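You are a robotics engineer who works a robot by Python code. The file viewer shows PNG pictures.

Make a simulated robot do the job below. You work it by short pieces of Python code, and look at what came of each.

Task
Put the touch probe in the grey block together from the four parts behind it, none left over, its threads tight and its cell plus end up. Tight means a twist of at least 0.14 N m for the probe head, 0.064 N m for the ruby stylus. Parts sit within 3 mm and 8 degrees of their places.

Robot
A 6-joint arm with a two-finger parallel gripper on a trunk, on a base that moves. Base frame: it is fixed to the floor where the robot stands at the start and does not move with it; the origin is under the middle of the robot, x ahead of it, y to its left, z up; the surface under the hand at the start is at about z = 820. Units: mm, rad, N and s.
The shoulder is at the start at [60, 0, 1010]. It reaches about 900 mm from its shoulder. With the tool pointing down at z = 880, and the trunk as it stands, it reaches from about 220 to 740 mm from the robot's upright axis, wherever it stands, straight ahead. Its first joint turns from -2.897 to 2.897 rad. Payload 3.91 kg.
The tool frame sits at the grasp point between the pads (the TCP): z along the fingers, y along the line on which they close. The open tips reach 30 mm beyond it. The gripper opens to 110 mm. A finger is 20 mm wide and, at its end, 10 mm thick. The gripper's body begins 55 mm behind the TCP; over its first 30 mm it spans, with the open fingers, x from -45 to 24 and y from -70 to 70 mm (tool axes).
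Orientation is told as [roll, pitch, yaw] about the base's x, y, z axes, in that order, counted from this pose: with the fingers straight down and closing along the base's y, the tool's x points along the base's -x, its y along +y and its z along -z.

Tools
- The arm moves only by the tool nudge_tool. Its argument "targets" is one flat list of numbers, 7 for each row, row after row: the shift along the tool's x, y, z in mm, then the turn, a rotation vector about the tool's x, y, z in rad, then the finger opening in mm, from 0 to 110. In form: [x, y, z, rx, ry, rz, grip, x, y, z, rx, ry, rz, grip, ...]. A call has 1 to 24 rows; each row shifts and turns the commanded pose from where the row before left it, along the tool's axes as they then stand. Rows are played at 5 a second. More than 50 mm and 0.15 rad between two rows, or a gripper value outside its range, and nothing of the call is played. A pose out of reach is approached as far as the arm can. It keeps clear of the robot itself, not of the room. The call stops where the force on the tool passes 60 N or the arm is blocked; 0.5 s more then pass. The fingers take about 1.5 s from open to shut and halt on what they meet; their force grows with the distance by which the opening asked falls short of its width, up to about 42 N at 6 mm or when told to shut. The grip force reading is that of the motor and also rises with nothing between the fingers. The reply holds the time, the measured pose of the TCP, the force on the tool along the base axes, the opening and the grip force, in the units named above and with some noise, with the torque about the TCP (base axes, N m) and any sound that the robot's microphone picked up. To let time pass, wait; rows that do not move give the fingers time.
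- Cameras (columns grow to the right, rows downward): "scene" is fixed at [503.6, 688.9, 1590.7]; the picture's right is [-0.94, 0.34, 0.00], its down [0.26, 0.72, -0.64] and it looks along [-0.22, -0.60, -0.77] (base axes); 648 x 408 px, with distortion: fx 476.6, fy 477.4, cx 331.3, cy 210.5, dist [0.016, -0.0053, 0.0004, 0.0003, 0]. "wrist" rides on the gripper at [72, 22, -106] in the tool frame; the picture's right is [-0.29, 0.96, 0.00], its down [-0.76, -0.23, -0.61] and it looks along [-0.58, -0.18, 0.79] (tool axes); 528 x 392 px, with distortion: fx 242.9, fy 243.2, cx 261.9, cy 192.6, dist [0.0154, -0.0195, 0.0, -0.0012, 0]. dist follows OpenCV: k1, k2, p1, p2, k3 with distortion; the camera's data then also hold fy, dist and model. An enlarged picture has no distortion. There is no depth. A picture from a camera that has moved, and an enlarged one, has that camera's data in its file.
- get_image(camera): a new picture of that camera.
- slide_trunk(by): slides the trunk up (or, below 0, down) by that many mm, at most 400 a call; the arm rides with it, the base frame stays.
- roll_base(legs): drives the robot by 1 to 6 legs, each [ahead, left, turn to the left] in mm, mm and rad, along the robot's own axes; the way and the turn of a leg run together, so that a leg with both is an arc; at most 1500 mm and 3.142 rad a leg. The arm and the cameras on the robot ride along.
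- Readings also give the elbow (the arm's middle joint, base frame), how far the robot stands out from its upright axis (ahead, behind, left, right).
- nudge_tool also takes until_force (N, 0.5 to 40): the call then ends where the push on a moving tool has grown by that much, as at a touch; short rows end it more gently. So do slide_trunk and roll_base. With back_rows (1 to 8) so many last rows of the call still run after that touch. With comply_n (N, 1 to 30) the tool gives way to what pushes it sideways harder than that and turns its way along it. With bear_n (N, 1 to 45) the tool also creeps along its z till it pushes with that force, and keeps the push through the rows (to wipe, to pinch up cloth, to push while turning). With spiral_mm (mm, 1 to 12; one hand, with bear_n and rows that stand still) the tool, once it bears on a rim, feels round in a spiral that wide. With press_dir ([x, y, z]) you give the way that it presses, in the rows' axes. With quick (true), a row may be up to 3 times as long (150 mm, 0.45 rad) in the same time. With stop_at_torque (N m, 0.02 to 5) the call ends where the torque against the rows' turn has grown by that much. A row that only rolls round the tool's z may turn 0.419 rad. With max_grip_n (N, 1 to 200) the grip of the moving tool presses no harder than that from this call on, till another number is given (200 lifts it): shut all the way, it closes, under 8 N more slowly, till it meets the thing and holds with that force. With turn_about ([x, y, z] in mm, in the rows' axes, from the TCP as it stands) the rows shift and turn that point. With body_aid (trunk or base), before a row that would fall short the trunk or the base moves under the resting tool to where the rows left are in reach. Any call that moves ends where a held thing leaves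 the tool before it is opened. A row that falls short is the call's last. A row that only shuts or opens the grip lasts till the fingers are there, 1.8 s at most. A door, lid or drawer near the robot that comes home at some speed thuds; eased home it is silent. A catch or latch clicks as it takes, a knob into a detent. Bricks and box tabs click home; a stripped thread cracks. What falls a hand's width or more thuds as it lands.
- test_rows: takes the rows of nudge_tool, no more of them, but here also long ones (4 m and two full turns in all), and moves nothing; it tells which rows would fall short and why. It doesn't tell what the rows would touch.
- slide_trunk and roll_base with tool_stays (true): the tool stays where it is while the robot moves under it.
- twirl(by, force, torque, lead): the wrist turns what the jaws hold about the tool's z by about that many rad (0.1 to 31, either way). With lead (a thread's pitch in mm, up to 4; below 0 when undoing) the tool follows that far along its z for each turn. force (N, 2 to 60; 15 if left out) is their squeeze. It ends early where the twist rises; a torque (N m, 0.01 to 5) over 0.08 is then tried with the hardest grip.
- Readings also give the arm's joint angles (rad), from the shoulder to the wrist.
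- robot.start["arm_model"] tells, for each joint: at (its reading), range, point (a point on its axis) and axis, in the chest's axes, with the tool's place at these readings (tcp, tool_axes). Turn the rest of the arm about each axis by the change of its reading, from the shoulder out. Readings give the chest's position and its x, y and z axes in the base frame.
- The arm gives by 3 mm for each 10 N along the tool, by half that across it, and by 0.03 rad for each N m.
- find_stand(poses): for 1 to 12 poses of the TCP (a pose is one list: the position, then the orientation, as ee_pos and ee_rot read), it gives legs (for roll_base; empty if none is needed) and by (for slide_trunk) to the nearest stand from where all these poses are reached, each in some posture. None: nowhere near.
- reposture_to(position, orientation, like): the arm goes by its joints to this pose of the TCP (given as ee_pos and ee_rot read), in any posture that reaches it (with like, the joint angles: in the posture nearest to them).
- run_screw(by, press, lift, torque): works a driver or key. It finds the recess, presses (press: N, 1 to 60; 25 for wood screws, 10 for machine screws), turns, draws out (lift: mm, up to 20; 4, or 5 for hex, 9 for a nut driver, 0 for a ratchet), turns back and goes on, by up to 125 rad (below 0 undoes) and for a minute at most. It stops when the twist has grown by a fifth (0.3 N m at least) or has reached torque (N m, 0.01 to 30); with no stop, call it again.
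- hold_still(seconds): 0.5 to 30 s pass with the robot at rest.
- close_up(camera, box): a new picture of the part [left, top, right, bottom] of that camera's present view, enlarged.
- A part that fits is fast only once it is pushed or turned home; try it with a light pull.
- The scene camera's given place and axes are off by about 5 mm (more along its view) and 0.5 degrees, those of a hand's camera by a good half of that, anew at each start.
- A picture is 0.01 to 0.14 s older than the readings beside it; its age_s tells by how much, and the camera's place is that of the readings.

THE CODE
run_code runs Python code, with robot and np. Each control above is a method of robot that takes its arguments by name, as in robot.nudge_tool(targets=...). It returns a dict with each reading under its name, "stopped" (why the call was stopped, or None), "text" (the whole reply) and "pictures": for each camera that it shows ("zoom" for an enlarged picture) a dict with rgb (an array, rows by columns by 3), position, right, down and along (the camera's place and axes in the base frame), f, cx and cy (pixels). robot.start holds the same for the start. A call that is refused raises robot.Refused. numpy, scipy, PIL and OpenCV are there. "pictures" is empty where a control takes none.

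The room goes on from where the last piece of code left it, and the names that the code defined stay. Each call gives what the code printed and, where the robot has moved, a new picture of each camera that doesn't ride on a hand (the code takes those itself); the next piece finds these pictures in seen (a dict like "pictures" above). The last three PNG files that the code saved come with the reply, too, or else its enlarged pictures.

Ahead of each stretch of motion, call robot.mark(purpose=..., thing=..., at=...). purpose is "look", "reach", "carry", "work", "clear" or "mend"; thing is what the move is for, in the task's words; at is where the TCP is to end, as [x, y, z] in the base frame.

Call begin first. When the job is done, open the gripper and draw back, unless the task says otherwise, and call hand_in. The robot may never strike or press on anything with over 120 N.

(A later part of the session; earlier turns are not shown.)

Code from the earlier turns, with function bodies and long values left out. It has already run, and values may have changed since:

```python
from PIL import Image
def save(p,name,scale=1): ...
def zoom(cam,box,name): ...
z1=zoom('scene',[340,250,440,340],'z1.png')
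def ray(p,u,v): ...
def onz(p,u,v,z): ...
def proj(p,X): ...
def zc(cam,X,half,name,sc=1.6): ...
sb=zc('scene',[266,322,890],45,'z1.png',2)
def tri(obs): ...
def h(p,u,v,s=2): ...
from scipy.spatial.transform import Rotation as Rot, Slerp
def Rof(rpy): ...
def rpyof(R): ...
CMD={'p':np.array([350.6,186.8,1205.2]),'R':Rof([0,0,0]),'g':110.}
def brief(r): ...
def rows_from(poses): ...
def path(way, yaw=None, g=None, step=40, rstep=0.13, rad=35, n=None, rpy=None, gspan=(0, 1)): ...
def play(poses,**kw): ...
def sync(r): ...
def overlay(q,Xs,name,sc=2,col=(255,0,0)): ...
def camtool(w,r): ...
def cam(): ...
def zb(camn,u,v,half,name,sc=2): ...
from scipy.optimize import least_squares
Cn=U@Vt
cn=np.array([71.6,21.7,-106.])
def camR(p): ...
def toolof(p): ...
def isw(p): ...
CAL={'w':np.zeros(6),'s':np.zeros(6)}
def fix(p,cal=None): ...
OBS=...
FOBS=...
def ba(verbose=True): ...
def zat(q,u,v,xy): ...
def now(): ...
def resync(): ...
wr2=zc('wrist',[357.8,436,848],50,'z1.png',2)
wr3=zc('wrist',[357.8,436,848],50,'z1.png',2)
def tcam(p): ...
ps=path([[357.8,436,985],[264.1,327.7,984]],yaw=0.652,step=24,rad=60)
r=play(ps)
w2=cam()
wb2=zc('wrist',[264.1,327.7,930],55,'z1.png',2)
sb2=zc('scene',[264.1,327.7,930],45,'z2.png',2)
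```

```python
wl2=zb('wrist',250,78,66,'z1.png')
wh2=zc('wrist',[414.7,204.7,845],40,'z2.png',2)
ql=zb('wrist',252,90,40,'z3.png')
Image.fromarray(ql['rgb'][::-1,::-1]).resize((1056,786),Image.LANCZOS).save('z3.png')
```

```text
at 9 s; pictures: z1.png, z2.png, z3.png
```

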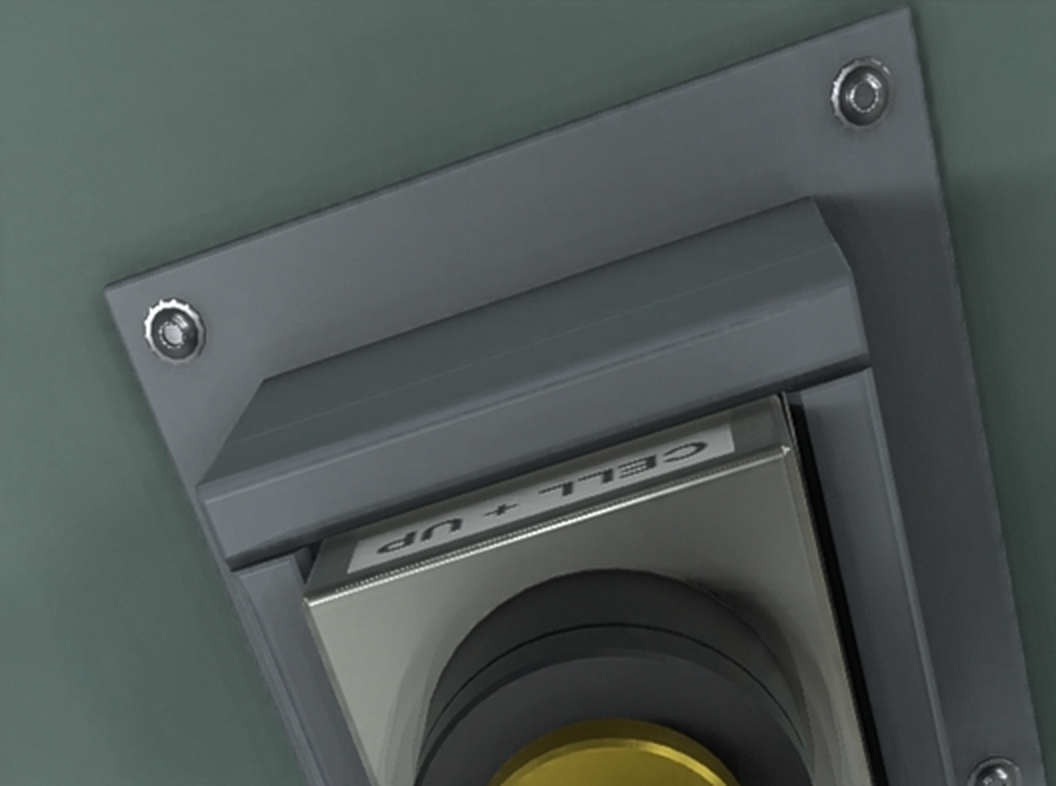

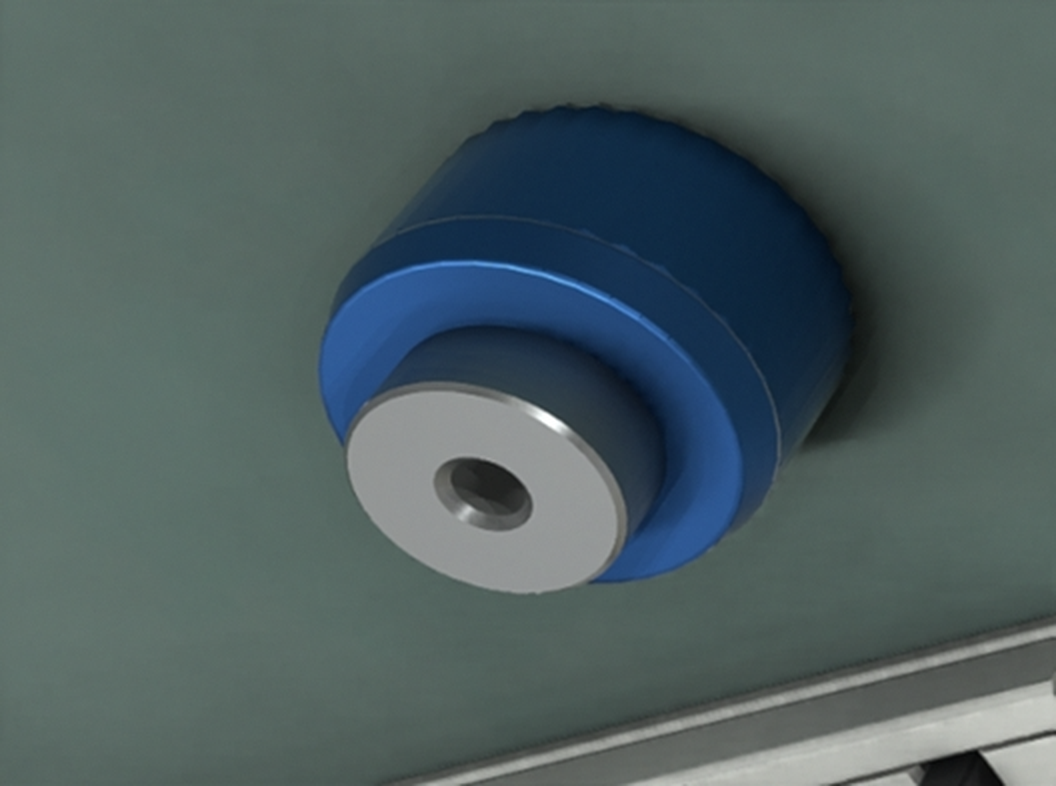

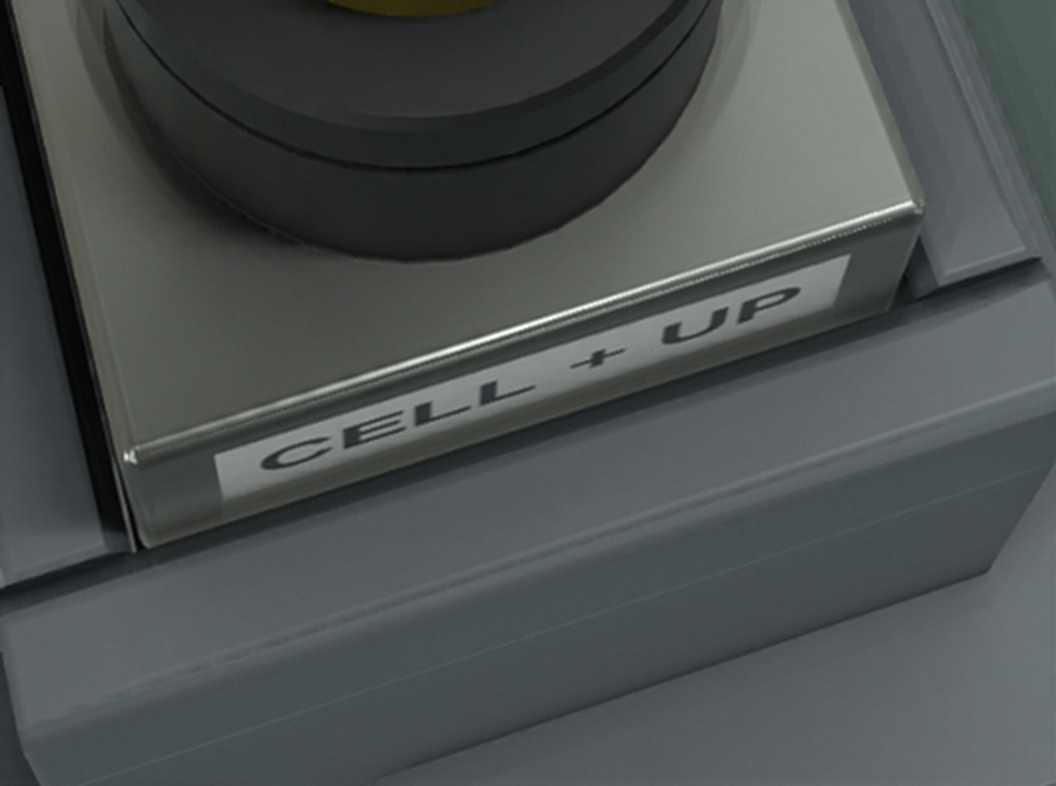

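```python
from scipy.ndimage import map_coordinates, gaussian_filter
OBS['steelC']=[h(sb,932,372),h(wl2,789,448)]
OBS['steelB']=[h(sb,738,683),h(wb2,874,388)]
OBS['bscrew2']=[h(sb,1066,597),h(wl2,864,96)]
OBS['bscrew3']=[h(z1,561,595,1.6),h(wb2,993,238)]
OBS['bpl']=[h(sb,1134,594),h(wl2,908,7)]
OBS['headtop']=OBS['headtop'][:2]+[h(wh2,483,493)]
OBS['nub']=OBS['nub'][:3]+[h(wr2,532,432),h(wr3,527,453)]
OBS['screwB']=OBS['screwB'][:3]+[h(wr2,930,134),h(wr3,922,151)]
FOBS+=[(h(wr2,240,284),1,-1,24),(h(wr2,664,165),1,1,24)]
import inspect
src=open(ba.__code__.co_filename).read() if False else None
PN=[0.6,0.0015]
def ba(verbose=True):
    names=list(OBS); X0=np.array([tri(OBS[k])[0] for k in names])
    poses=sorted({tuple(o[0]['position']) for k in names for o in OBS[k] if isw(o[0])})
    def res(x,sp=False):
        cal={'w':x[:6],'s':x[6:12]}; fg=x[12:15]; PP=x[15:15+6*len(poses)].reshape(-1,6); X=x[15+6*len(poses):].reshape(-1,3)
        out=[]; cache={}
        for k,Xk in zip(names,X):
            for p,u,v in OBS[k]:
                if id(p) not in cache:
                    q=fix(p,cal)
                    if isw(p):
                        d=PP[poses.index(tuple(p['position']))]; q['position']=q['position']+d[:3]
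                        M=Rot.from_rotvec(d[3:]).as_matrix()
                        for kk in('right','down','along'): q[kk]=M@q[kk]
                    cache[id(p)]=q
                out+=list((proj(cache[id(p)],Xk)[0]-[u,v])/0.7)
        n1=len(out)
        for (p,u,v),sx,sy,wd in FOBS:
            t,R=toolof(p); Xf=t+R@np.array([sx*fg[0],sy*(wd/2+fg[1]),fg[2]])
            out+=list((proj(fix(p,cal),Xf)[0]-[u,v])/1.2)
        n2=len(out)
        out+=list(x[:3]/2)+list(x[3:6]/0.004)+list(x[6:9]/5)+list(x[9:12]/0.007)+[(fg[0]-10)/.5,(fg[1]-.5)/.7,(fg[2]-30)/.7]
        out+=list((PP[:,:3]/PN[0]).ravel())+list((PP[:,3:]/PN[1]).ravel())
        if sp: return np.array(out[:n1]),np.array(out[n1:n2])
        return np.array(out)
    x0=np.r_[CAL['w'],CAL['s'],10,.5,30,np.zeros(6*len(poses)),X0.ravel()]
    s=least_squares(res,x0,x_scale='jac'); x=s.x
    sd=np.sqrt(np.diag(np.linalg.inv(s.jac.T@s.jac)))
    CAL['w'],CAL['s']=x[:6],x[6:12]
    X=dict(zip(names,x[15+6*len(poses):].reshape(-1,3)))
    a,b=res(x,True)
    print('rms',a.std(),abs(a).max(),b)
    print('w',x[:3],x[3:6]*1000,'sd',sd[:3],sd[3:6]*1000); print('s',x[6:9],x[9:12]*1000); print('fing',x[12:15],sd[12:15])
    for k,d in zip(poses,x[15:15+6*len(poses)].reshape(-1,6)): PC[k]=d; print(np.array(k),d*[1,1,1,1e3,1e3,1e3])
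    if verbose:
        for k,e in zip(names,sd[15+6*len(poses):].reshape(-1,3)): print(k,X[k],e)
    return X
PC={}
X=ba()
def fx(p):
    q=fix(p); d=PC.get(tuple(p['position']))
    if d is not None:
        q['position']=q['position']+d[:3]; M=Rot.from_rotvec(d[3:]).as_matrix()
        for kk in('right','down','along'): q[kk]=M@q[kk]
    return q
def circ(c,r,a=None):
    a=np.radians(np.arange(0,360,6)) if a is None else a
    return np.array(c)+r*np.stack([np.cos(a),np.sin(a),0*a],1)
def fitc(q,uv,z,r=None,s=2):
    P=np.array([onz(q,(u+.5)/s-.5,(v+.5)/s-.5,z) for u,v in uv])[:,:2]
    f=lambda x:np.linalg.norm(P-x[:2],axis=1)-(x[2] if r is None else r)
    o=least_squares(f,np.r_[P.mean(0),r or 10]); return o.x,np.abs(o.fun).max()
for z in(917,918,919):
    print(z,fitc(fx(wb2),[(357,345),(716,345),(545,184),(400,240),(680,245),(385,440)],z),fitc(fx(sb2),[(479,430),(723,437),(600,539),(520,347),(520,514),(690,505)],z))
print('nub',tri([(fx(p),u,v) for p,u,v in(h(wb2,555,638),h(sb2,659,219))]))
```

```text
rms 0.4109233590694554 1.8069591618892187 [ 0.57  0.26 -0.09  0.25  0.24 -0.16  0.2  -0.1   0.36 -0.38 -1.06  0.43
 -1.1  -0.38  0.39 -0.11]
w [1.4  0.21 1.7 ] [-1.18 -3.05 -0.63] sd [0.34 0.29 0.72] [1.63 2.16 1.2 ]
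s [-2.21  3.33 -0.37] [ 1.82 -2.25 -1.6 ]
fing [ 9.7   0.92 29.78] [0.07 0.1  0.66]
[ 192.3  301.9 1087.2] [-0.2  -0.69  0.4  -0.85  0.26 -0.96]
[ 279.4  208.  1311.1] [ 0.29  0.18 -0.27  0.33 -1.03 -0.3 ]
[288.1 408.4 975.2] [-0.85  0.03 -0.2  -0.19  0.93  0.44]
[ 289.4  405.9 1034.1] [ 0.52  0.24 -0.24  0.82 -0.56 -0.19]
[290.  408.7 974.7] [ 0.28  0.19  0.32 -0.1  -0.25  0.33]
rackA [395.06 364.01 832.42] [0.56 0.38 1.07]
rackB [418.67 381.96 832.32] [0.61 0.42 1.1 ]
rackC [358.4  461.34 832.11] [0.53 0.46 1.1 ]
rackD [334.82 443.36 832.03] [0.48 0.42 1.12]
plateA [402.27 354.46 822.99] [0.58 0.39 1.09]
plateB [425.92 372.35 823.4 ] [0.62 0.4  1.08]
plateC [327.45 452.86 822.06] [0.48 0.45 1.15]
plateD [351.25 470.86 822.71] [0.6  0.61 1.48]
ruby [394.76 388.61 871.78] [0.54 0.36 1.  ]
collar [394.81 388.67 845.48] [0.55 0.38 1.04]
nub [358.55 436.44 848.63] [0.51 0.39 1.04]
screwA [410.66 367.78 825.07] [0.59 0.39 1.08]
screwB [342.92 457.26 824.86] [0.5  0.46 1.14]
bscrew [325.51 319.59 825.32] [0.47 0.46 1.22]
headtop [415.58 205.14 855.85] [0.61 0.46 1.05]
headshoulder [415.47 205.09 845.2 ] [0.62 0.48 1.1 ]
captop [546.08   0.75 879.39] [0.99 0.96 1.38]
capring [545.99   1.31 827.06] [1.02 0.99 1.49]
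steelC [230.37 333.17 887.98] [0.41 0.4  1.06]
steelB [269.92 363.23 888.79] [0.41 0.39 1.01]
bscrew2 [205.01 336.57 825.28] [0.48 0.46 1.29]
bscrew3 [273.35 388.3  825.08] [0.48 0.47 1.17]
bpl [195.66 337.95 822.64] [0.49 0.47 1.32]
917 (array([265.43, 328.41,  14.07]), np.float64(0.14762807752015483)) (array([265.04, 327.63,  14.08]), np.float64(0.44908425874002944))
918 (array([264.99, 328.24,  13.99]), np.float64(0.1467540231123312)) (array([265.39, 328.17,  14.06]), np.float64(0.44841729462936186))
919 (array([264.55, 328.08,  13.91]), np.float64(0.14587996872355014)) (array([265.74, 328.71,  14.04]), np.float64(0.4477503303651904))
nub (array([263.01, 328.82, 961.54]), [0.17, 0.17])
at 9 s; pictures: none, as the robot has not moved
```

```python
for z in(935.5,936.5,937.5):
    print(z,fitc(fx(wb2),[(549,360),(480,391),(610,377),(510,369)],z,7.15),fitc(fx(sb2),[(635,396),(580,364),(690,371),(600,385)],z,7.15))
BR=np.array([265.2,328.1,917.8])
def rel(d,g=None,n=None,rot=None,**kw):
    # shift in base axes from the commanded pose
    return play(path([CMD['p']+np.array(d,float)],g=g,n=n,step=15,rpy=rot),**kw)
r=rel([2.2,-0.7,-15],n=3)
wb3=zc('wrist',[265,328,925],50,'z1.png',2)
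sb3=zc('scene',[265,328,925],36,'z2.png',2)
print(toolof(wb3)[0])
```

```text
935.5 (array([263.78, 329.02,   7.15]), np.float64(0.06655876589374721)) (array([262.63, 328.09,   7.15]), np.float64(0.11635496613286467))
936.5 (array([263.34, 328.86,   7.15]), np.float64(0.07282988793203327)) (array([262.99, 328.63,   7.15]), np.float64(0.12046068574558344))
937.5 (array([262.91, 328.69,   7.15]), np.float64(0.07898061250073862)) (array([263.35, 329.18,   7.15]), np.float64(0.12449211243291813))
{'t': 9.9, 'stopped': None, 'ee_pos': [264.7, 327.6, 965.6], 'ee_rot': [0.002, -0.001, 0.653], 'force': [0.2, -0.5, 0.0], 'ft_torque': [0.0, -0.01, 0.01], 'width': 13.3, 'finger_force': 19.0}
   joint angles: [-1.009, 0.374, 0.0, 1.702, 0.003, 1.065, 0.356]
   joints allow a turn about the tool's z of: [2.618, -3.316]
   cmd [266.3 327.  969. ] err [-1.6  0.6 -3.4]
[264.09 326.64 964.96]
at 10 s; pictures: scene, z1.png, z2.png
```

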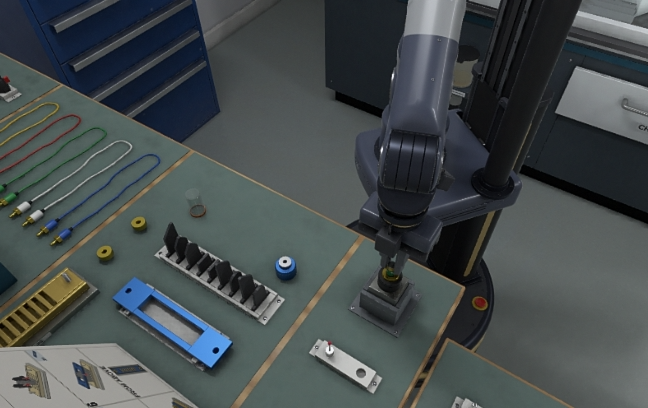

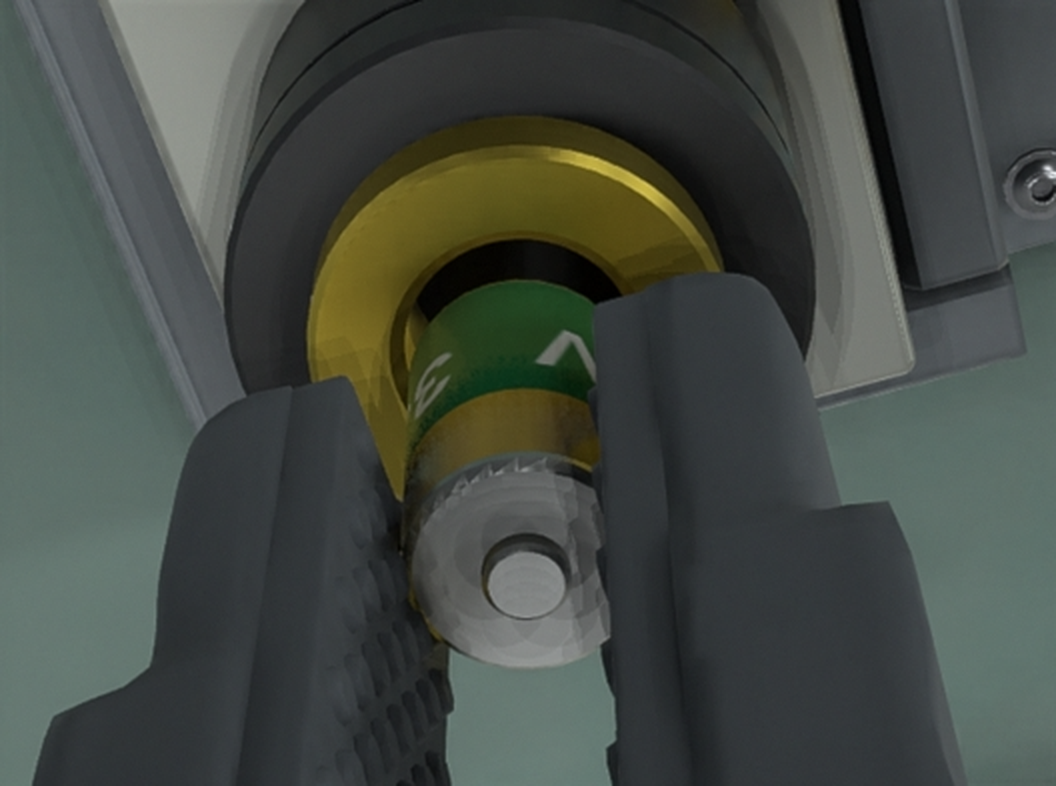

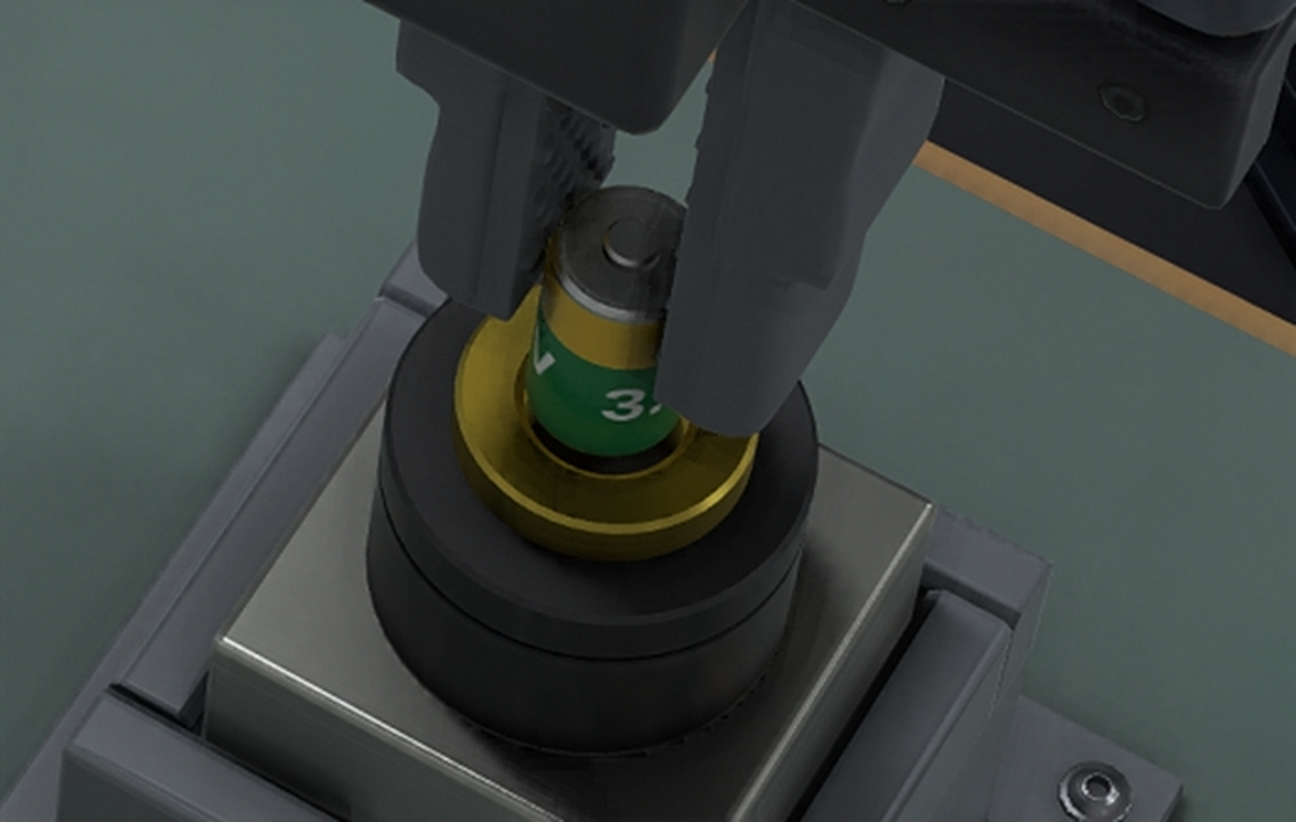

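```python
qa=fix(wb3)
c,_=fitc(qa,[(307,330),(520,145),(355,208),(690,215),(719,270)],917.8,14.0); print(c,_)
qa['position']=qa['position']+np.r_[BR[:2]-c[:2],0]
for z in(920,921,922): print(z,fitc(qa,[(520,280),(440,317),(590,303),(480,288)],z,7.15)[0],fitc(fix(sb3),[(610,457),(540,420),(675,430),(570,446)],z,7.15)[0])
r=rel([0,0,-20],n=8,until_force=6)
wb4=zc('wrist',[265,328,920],50,'z1.png',2)
sb4=zc('scene',[265,328,925],36,'z2.png',2)
```

```text
[264.02 326.92  14.  ] 0.19270398122171706
920 [266.43 328.78   7.15] [265.21 328.19   7.15]
921 [266.   328.61   7.15] [265.55 328.72   7.15]
922 [265.56 328.45   7.15] [265.9  329.25   7.15]
{'t': 12.0, 'stopped': "stopped in row 8: the force on the tool changed by as much as was asked; the commanded pose now lies on the row's line, as far along as the tool got", 'ee_pos': [262.8, 328.0, 951.1], 'ee_rot': [0.002, 0.002, 0.652], 'force': [1.3, -0.3, -0.5], 'ft_torque': [-0.03, -0.01, 0.01], 'width': 13.3, 'finger_force': 19.0}
   joint angles: [-1.014, 0.396, 0.0, 1.723, 0.002, 1.021, 0.361]
   joints allow a turn about the tool's z of: [2.618, -3.316]
   stopped in row 8: the force on the tool changed by as much as was asked; the commanded pose now lies on the row's line, as far along as the tool got
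   cmd [266.3 327.  949. ] err [-3.5  1.   2.1]
at 12 s; pictures: scene, z1.png, z2.png
```

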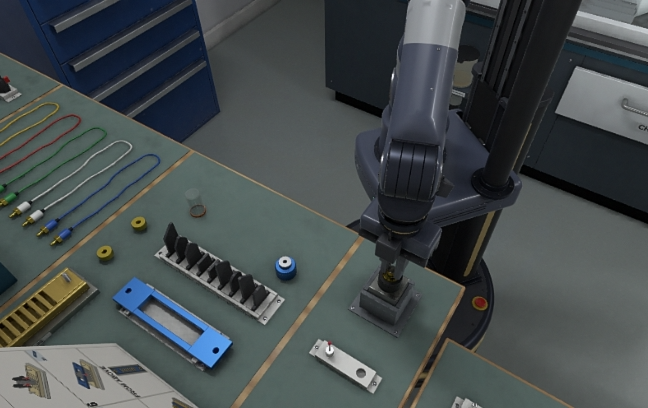

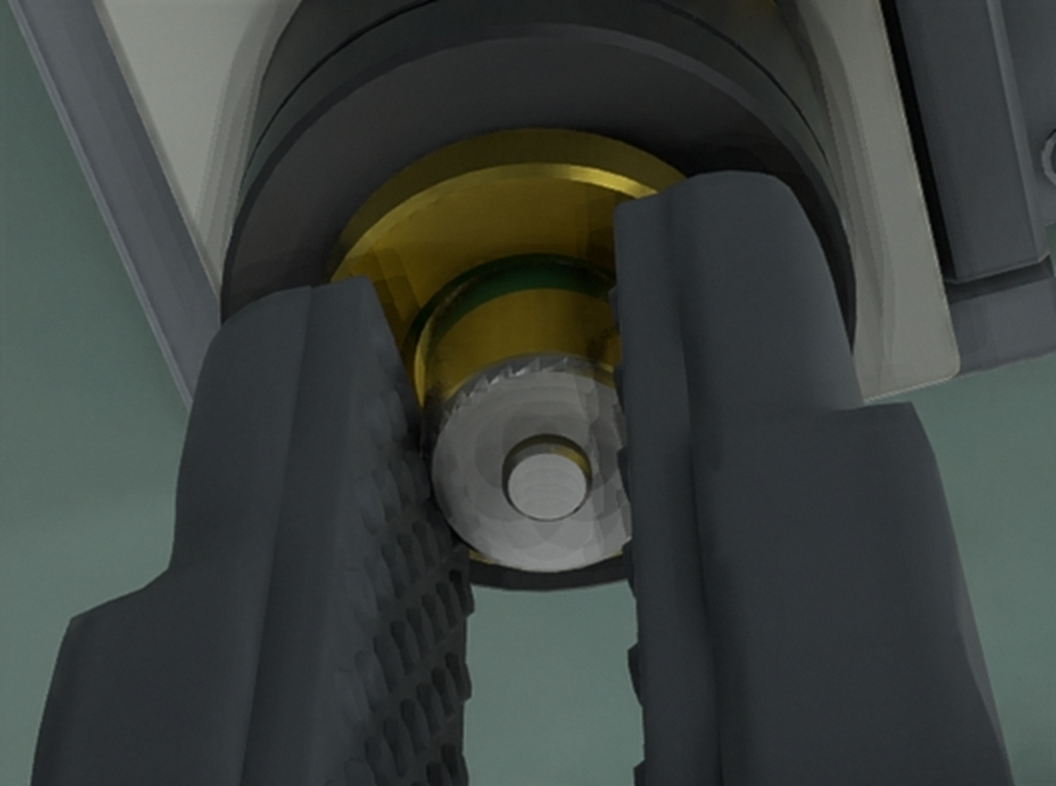

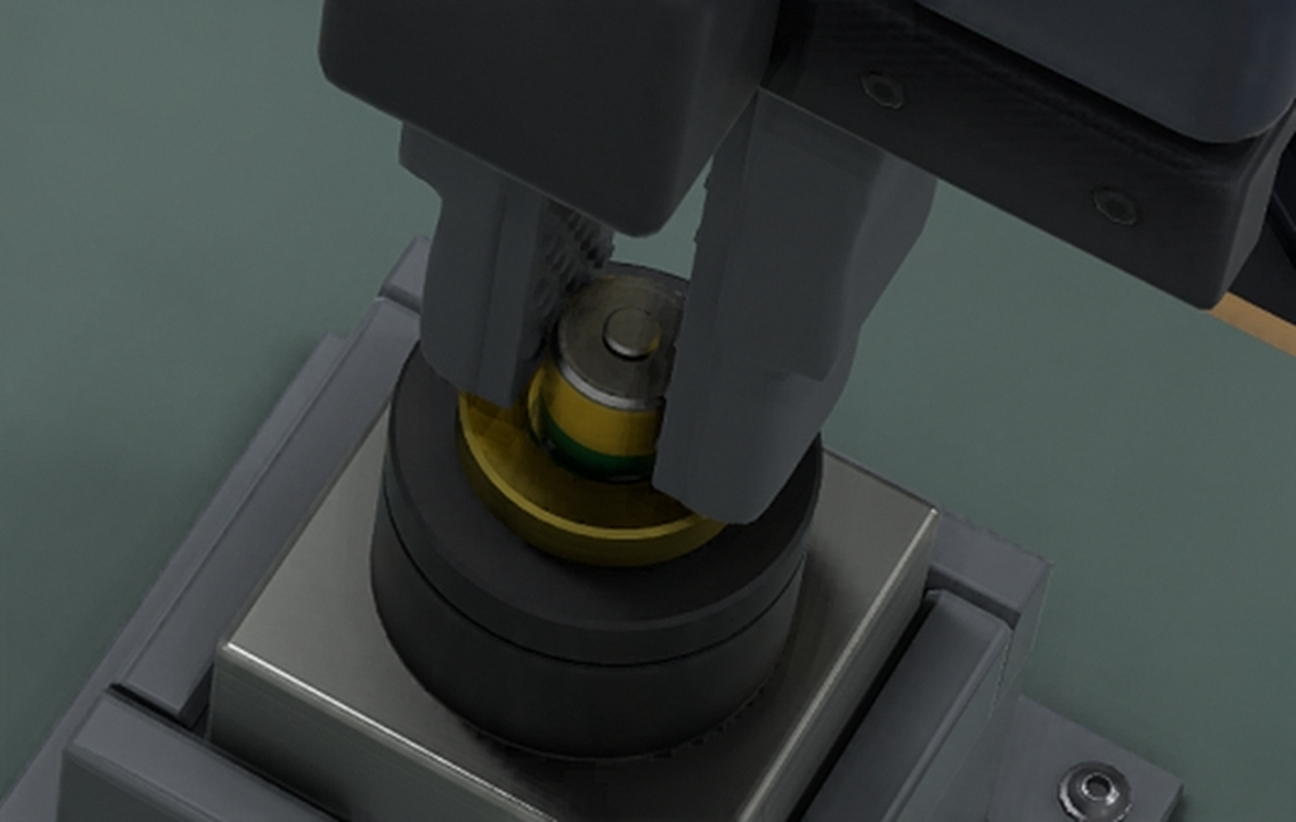

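```python
CMD['p']=np.array(r['ee_pos'])*.5+.5*toolof(wb4)[0]; print(CMD['p'])
robot.mark(purpose='clear',thing='cell',at=[263.5,328,985])
r=play([(CMD['p'],CMD['R'],26.)])
wb5=zc('wrist',[265,328,920],50,'z1.png',2)
robot.mark(purpose='reach',thing='probe head',at=[415.5,205.1,855])
ps=path([CMD['p']+[0,0,45],[415.5,205.1,965],[415.5,205.1,905]],yaw=0.652,g=62,step=34,rad=50,gspan=(0.1,0.9))
for p in ps: print(p[0],p[2])
r=play(ps)
w3=cam(); save(w3,'w.png',2); print(toolof(w3)[0])
wh3=zc('wrist',[415.5,205.1,845],60,'z2.png',2)
sb5=zc('scene',[265,328,925],36,'z3.png',2)
```

```text
[262.52 327.75 950.64]
{'t': 12.6, 'stopped': None, 'ee_pos': [262.3, 328.3, 950.8], 'ee_rot': [0.001, 0.002, 0.652], 'force': [-0.5, -0.7, -0.5], 'ft_torque': [-0.01, 0.0, 0.0], 'width': 26.3, 'finger_force': 0.0}
   mean force: [-0.08, -0.21, 0.18]
   joint angles: [-1.016, 0.398, 0.0, 1.721, 0.0, 1.021, 0.363]
   joints allow a turn about the tool's z of: [2.618, -3.316]
   cmd [262.52 327.75 950.64] err [-0.22  0.55  0.16]
[262.52 327.75 957.22] 26.0
[263.14 327.25 976.91] 29.68181818181818
[281.66 312.41 991.7 ] 33.77272727272727
[307.33 291.82 986.66] 37.86363636363637
[333.   271.25 981.52] 41.95454545454545
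[358.66 250.67 976.38] 46.04545454545455
[384.33 230.09 971.24] 50.13636363636363
[408.39 210.8  960.43] 54.22727272727273
[415.5  205.1  931.32] 58.31818181818182
[415.5  205.1  911.58] 62.0
[415.5 205.1 905. ] 62.0
{'t': 15.2, 'stopped': None, 'ee_pos': [416.8, 204.4, 906.2], 'ee_rot': [-0.003, -0.004, 0.653], 'force': [0.4, -0.2, 0.3], 'ft_torque': [0.01, 0.0, 0.0], 'width': 61.6, 'finger_force': 0.0}
   joint angles: [-0.522, 0.536, 0.0, 1.682, -0.002, 0.92, -0.131]
   joints allow a turn about the tool's z of: [3.142, -2.793]
   cmd [415.5 205.1 905. ] err [ 1.3 -0.7  1.2]
[417.34 205.65 904.66]
at 15 s; pictures: scene, w.png, z2.png, z3.png
```

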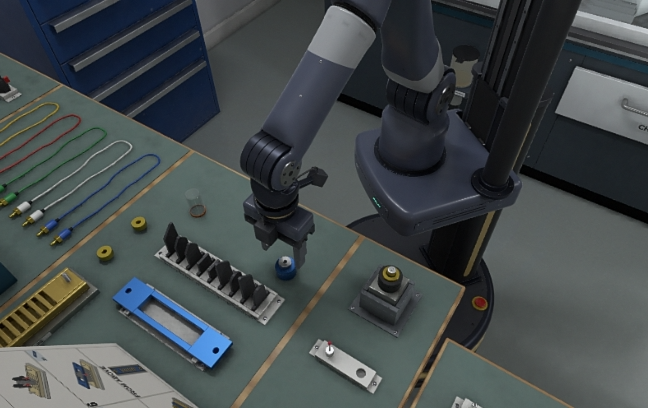

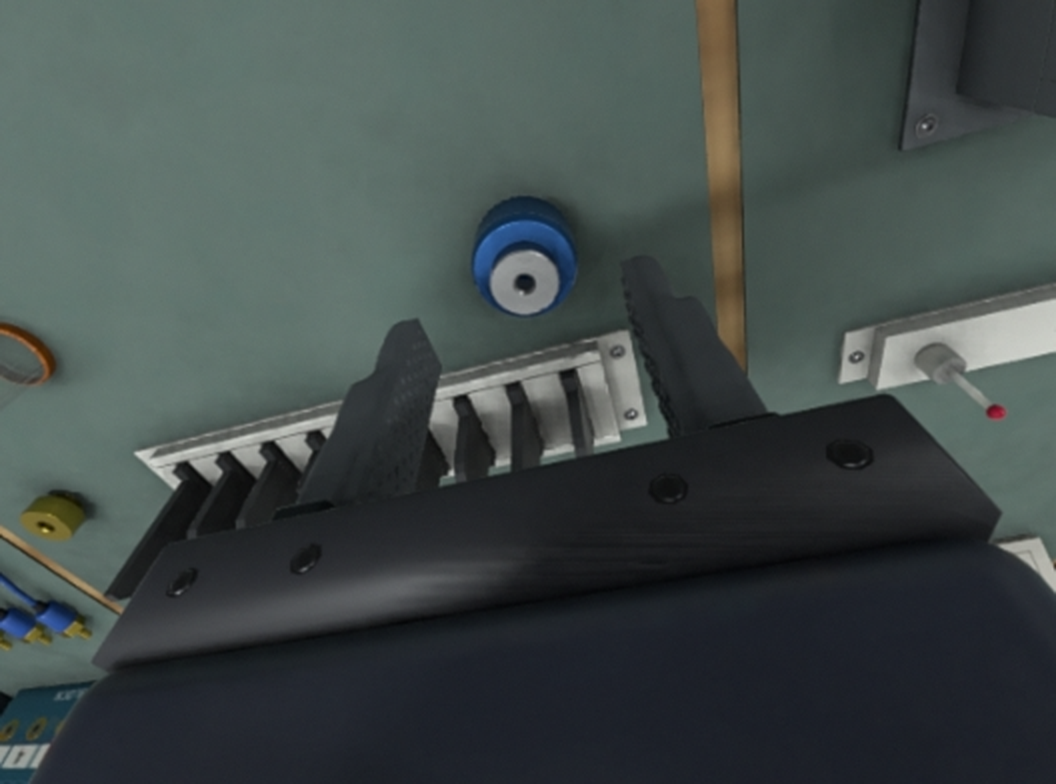

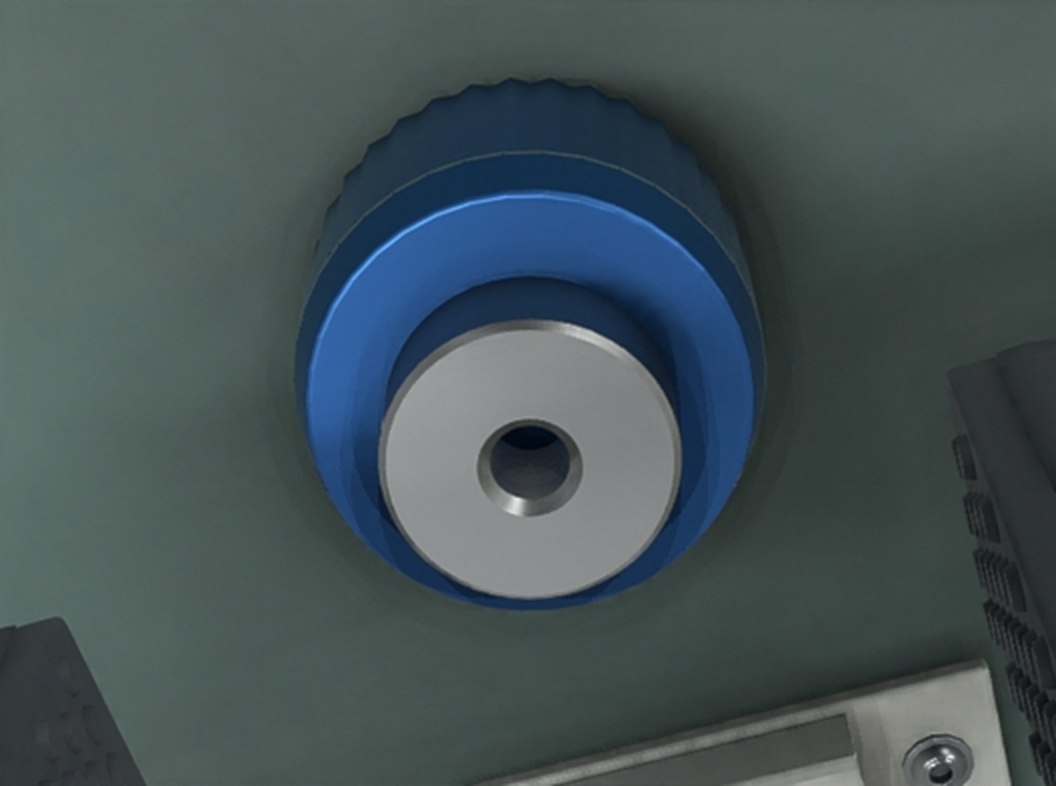

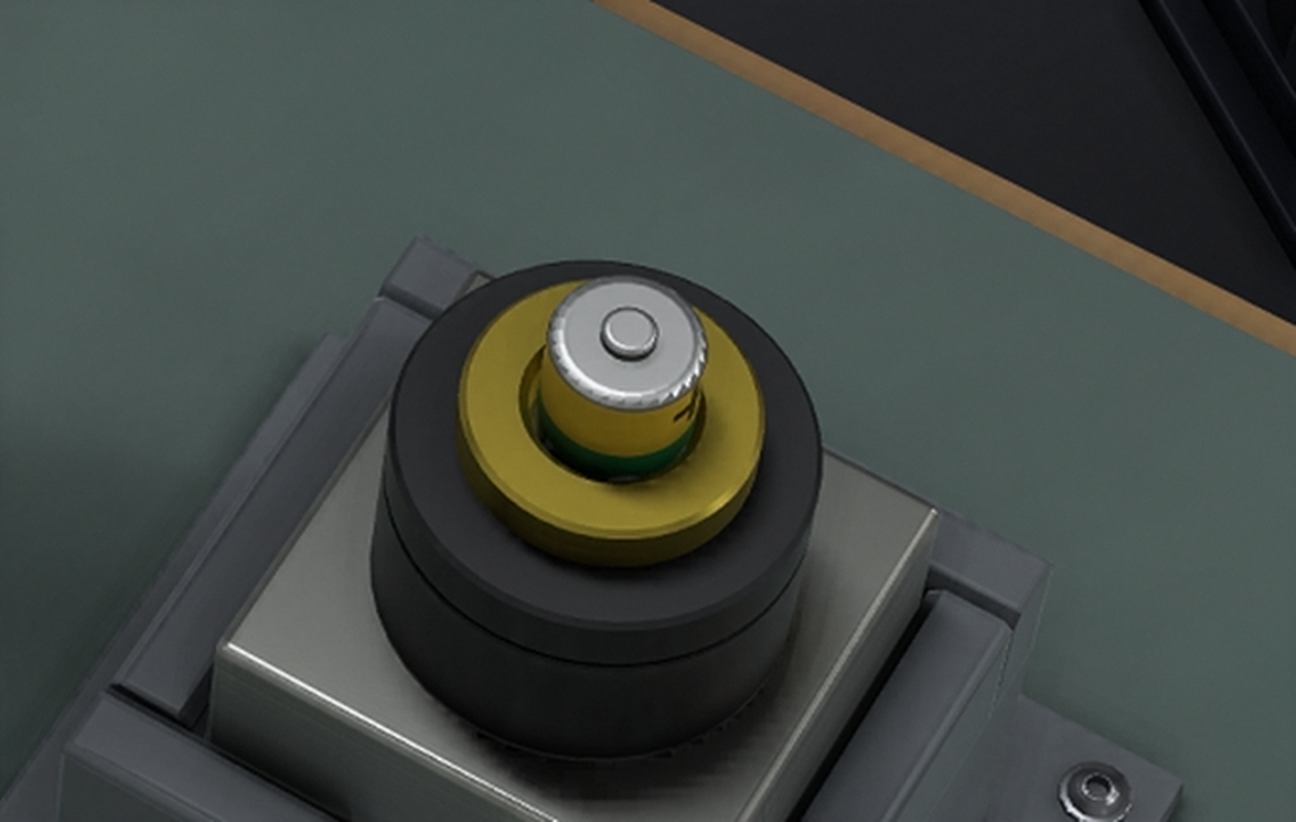

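```python
print('nub',zat(fix(sb5),*h(sb5,629,331)[1:],np.array([264.7,328.6])))
print(tri([(fx(p),u,v) for p,u,v in OBS['headtop']]+[(fix(wh3),*h(wh3,530,467)[1:])]))
t,R=toolof(wh3)
Ph=onz(fix(wh3),*h(wh3,530,467)[1:],855.8); print(Ph,Ph-t)
print(onz(tcam(wh3),*h(wh3,530,467)[1:],49.6))
d=Ph-t
r=play(path([CMD['p']+[d[0],d[1],-50]],g=50,step=18))
wh4=zc('wrist',[415.5,205.1,848],66,'z1.png',2); print(toolof(wh4)[0])
```

```text
nub [264.45 328.76 930.42]
(array([415.51, 205.14, 855.83]), [0.09, 0.07, 0.07, 0.2])
[415.3  205.17 855.8 ] [ -2.04  -0.49 -48.86]
[ 1.87  0.8  49.6 ]
{'t': 16.3, 'stopped': None, 'ee_pos': [413.3, 203.4, 856.7], 'ee_rot': [-0.002, 0.001, 0.654], 'force': [0.9, 0.1, -0.1], 'ft_torque': [0.01, 0.02, -0.01], 'width': 49.4, 'finger_force': 0.1}
   joint angles: [-0.522, 0.634, 0.0, 1.723, -0.003, 0.784, -0.129]
   joints allow a turn about the tool's z of: [3.142, -2.793]
   cmd [413.46 204.61 855.  ] err [-0.16 -1.21  1.7 ]
[414.18 204.11 857.14]
at 16 s; pictures: scene, z1.png
```

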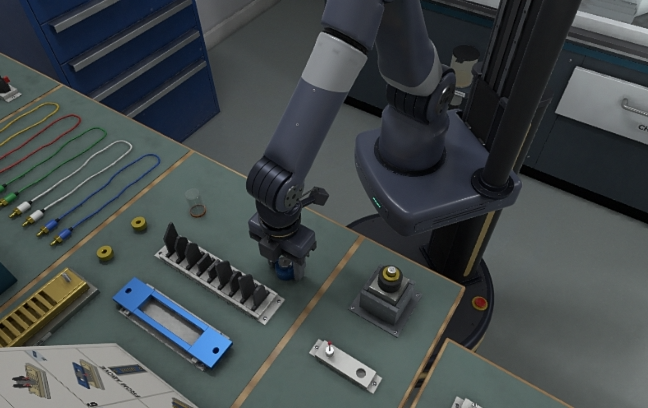

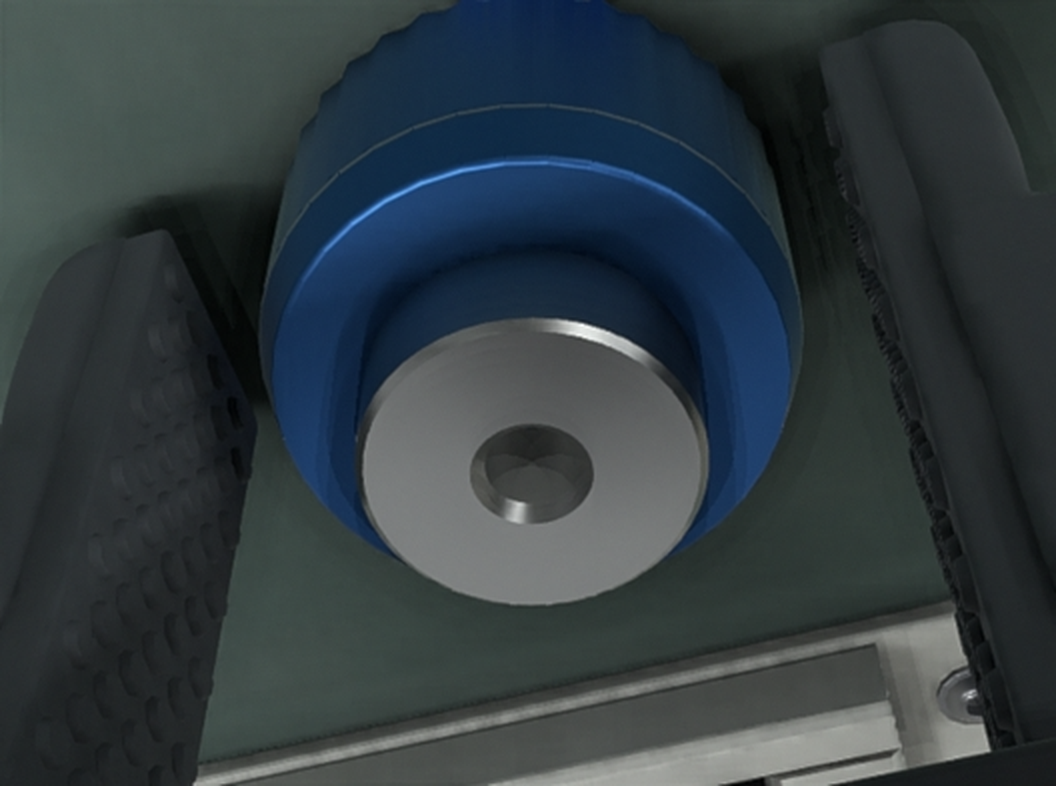

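```python
def rfit(q,c,r0,span=0.8,angs=None,sign=0,chan=None,show=None,nrm=None):
    # fit a horizontal circle to image edges near a guess
    img=gaussian_filter(q['rgb'].astype(float),(0.8,0.8,0))
    angs=np.radians(np.arange(0,360,5)) if angs is None else np.radians(angs)
    c=np.array(c,float); P=[]
    for a in angs:
        rs=np.linspace(r0-span,r0+span,61); Xs=c+np.outer(rs,[np.cos(a),np.sin(a),0])
        uv=proj(q,Xs); 
        if uv.min()<0 or uv[:,0].max()>img.shape[1]-1 or uv[:,1].max()>img.shape[0]-1: continue
        I=np.stack([map_coordinates(img[...,k],[uv[:,1],uv[:,0]],order=1) for k in range(3)],1)
        g=np.gradient(I,axis=0)
        s=np.linalg.norm(g,axis=1) if sign==0 else sign*(g.sum(1) if chan is None else g@np.array(chan))
        s=gaussian_filter(s,1.5); P.append(Xs[np.argmax(s)])
    P=np.array(P)
    f=lambda x:np.linalg.norm(P[:,:2]-x[:2],axis=1)-x[2]
    o=least_squares(f,np.r_[c[:2],r0],loss='cauchy',f_scale=0.08)
    if show: overlay(q,np.r_[P],show)
    return o.x,float(np.median(abs(o.fun)))
print('wh3',rfit(fix(wh3),Ph,4.2,0.5,sign=1), rfit(fix(wh3),Ph,11.8,0.8,sign=-1,angs=np.arange(-70,140,5)))
print('wh2',rfit(fx(wh2),X['headtop'],4.2,0.5,sign=1),rfit(fx(wh2),X['headtop'],11.8,0.8,sign=-1,angs=np.arange(-70,140,5)))
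for z in (0,1.1,2):
    c=onz(tcam(wh4),*h(wh4,532,474)[1:],z); print(c,rfit(tcam(wh4),c,4.2,.5,sign=1),rfit(tcam(wh4),c,11.8,.8,sign=-1,angs=np.arange(90,290,5)))
print(fitc(tcam(wh4),[(261,320),(802,300),(530,104),(350,175),(720,170)],1.1+13.5))
```

```text
wh3 (array([415.4 , 205.16,   4.11]), 0.01706815293369157) (array([415.07, 205.07,  11.78]), 0.029848737335028908)
wh2 (array([415.72, 205.15,   4.15]), 0.02099716853025635) (array([415.15, 205.38,  11.98]), 0.06263402199203139)
[-0.34  0.73  0.  ] (array([-0.36,  0.68,  4.11]), 0.01352400346606375) (array([-0.  ,  0.87, 11.64]), 0.03357608471702633)
[-1.11  0.51  1.1 ] (array([-1.13,  0.45,  4.15]), 0.015876889702359342) (array([-0.76,  0.65, 11.77]), 0.029782883159323426)
[-1.74  0.33  2.  ] (array([-1.77,  0.27,  4.19]), 0.016251296622138423) (array([-1.4 ,  0.47, 11.87]), 0.03499255041281568)
(array([-0.62,  0.89, 19.64]), np.float64(0.3193553389075774))
at 16 s; pictures: none, as the robot has not moved
```

```python
p1=CMD['p']+CMD['R']@np.array([-1.0,0.5,1.0])
r=play([(p1,CMD['R'],44.),(p1,CMD['R'],0.)],max_grip_n=25)
wh5=zc('wrist',[415.5,205.1,848],66,'z1.png',2); print(toolof(wh5)[0])
def nosefit(q,zs,guess):
    T=tcam(q)
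    for z in zs:
        c=onz(T,*guess,z); print(z,rfit(T,c,4.15,.9,sign=1)[0],rfit(T,c,11.8,.9,sign=-1,angs=np.arange(90,290,5))[0])
nosefit(wh5,(-0.5,0,0.5,1),proj(fix(wh5),X['headtop'])[0])
```

```text
{'t': 17.2, 'stopped': None, 'ee_pos': [415.2, 204.1, 855.1], 'ee_rot': [0.001, -0.004, 0.652], 'force': [0.3, 0.2, -0.4], 'ft_torque': [-0.03, 0.0, 0.01], 'width': 39.4, 'finger_force': 24.0}
   joint angles: [-0.52, 0.639, 0.0, 1.723, 0.002, 0.775, -0.134]
   joints allow a turn about the tool's z of: [3.142, -2.793]
   cmd [413.95 205.62 854.  ] err [ 1.25 -1.52  1.1 ]
[415.72 204.11 853.48]
-0.5 [-1.44  0.53  4.1 ] [-1.98  0.73 11.65]
0 [-1.8   0.42  4.12] [-2.49  0.23 11.47]
0.5 [-2.14  0.35  4.13] [-2.47  0.21 11.51]
1 [-2.52  0.24  4.15] [-2.84  0.1  11.57]
at 17 s; pictures: scene, z1.png
```

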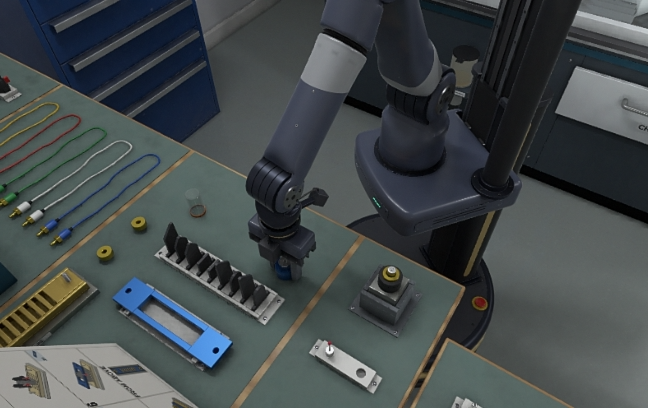

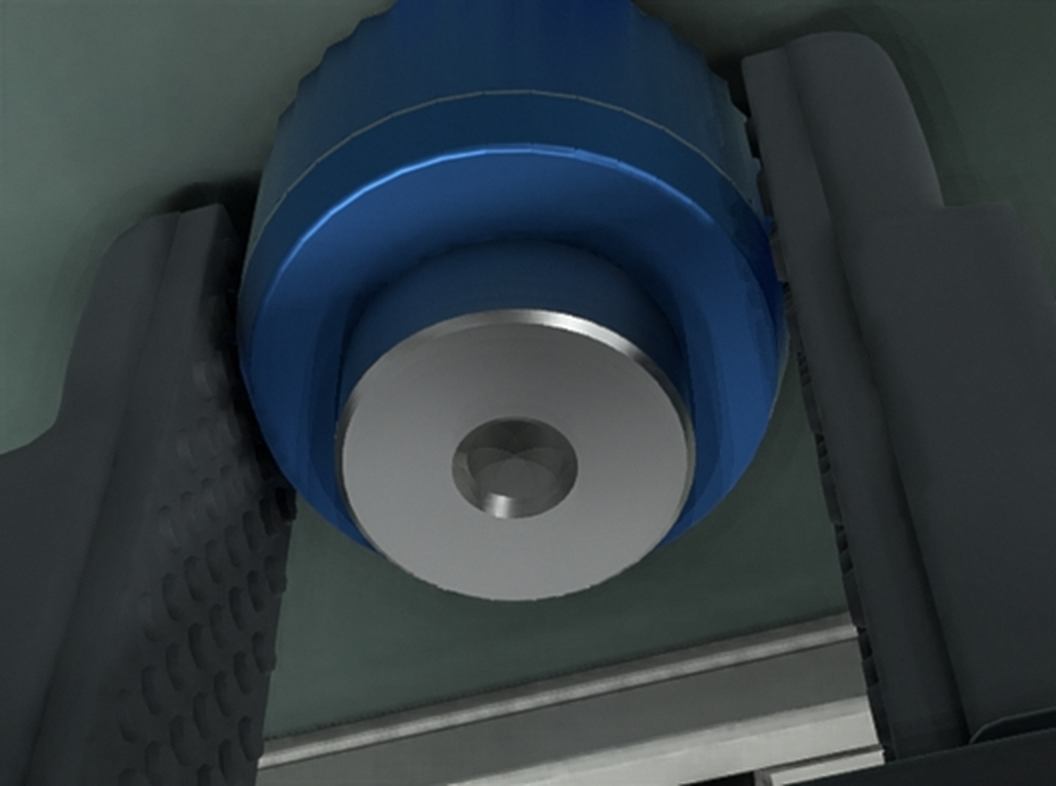

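```python
robot.mark(purpose='carry',thing='probe head',at=[264.6,328.6,953])
ps=path([CMD['p']+[0,0,122],[264.0,328.2,978]],yaw=0.652,step=28,rad=70)
for p in ps: print(p[0],p[2])
r=play(ps)
w4=cam(); save(w4,'w.png',2); print(toolof(w4)[0])
wb6=zc('wrist',[264.6,328.6,935],90,'z1.png',2)
sb6=zc('scene',[264.6,328.6,935],48,'z2.png',2)
```

```text
[413.95 205.62 858.17] 0.0
[413.95 205.62 870.68] 0.0
[413.95 205.62 891.54] 0.0
[413.5  205.99 918.18] 0.0
[408.14 210.37 943.98] 0.0
[395.   221.11 964.32] 0.0
[375.97 236.67 974.54] 0.0
[355.28 253.58 976.78] 0.0
[334.49 270.58 977.06] 0.0
[313.7  287.57 977.34] 0.0
[293.06 304.44 977.61] 0.0
[276.92 317.64 977.83] 0.0
[267.23 325.56 977.96] 0.0
[264.  328.2 978. ] 0.0
{'t': 20.5, 'stopped': None, 'ee_pos': [263.8, 327.1, 978.8], 'ee_rot': [0.001, -0.004, 0.652], 'force': [0.4, 0.1, -1.3], 'ft_torque': [0.01, 0.04, -0.01], 'width': 39.3, 'finger_force': 23.7}
   joint angles: [-1.012, 0.353, 0.0, 1.684, -0.002, 1.098, 0.361]
   joints allow a turn about the tool's z of: [2.618, -3.316]
   cmd [264.  328.2 978. ] err [-0.2 -1.1  0.8]
[264.75 326.64 977.2 ]
at 20 s; pictures: scene, w.png, z1.png, z2.png
```

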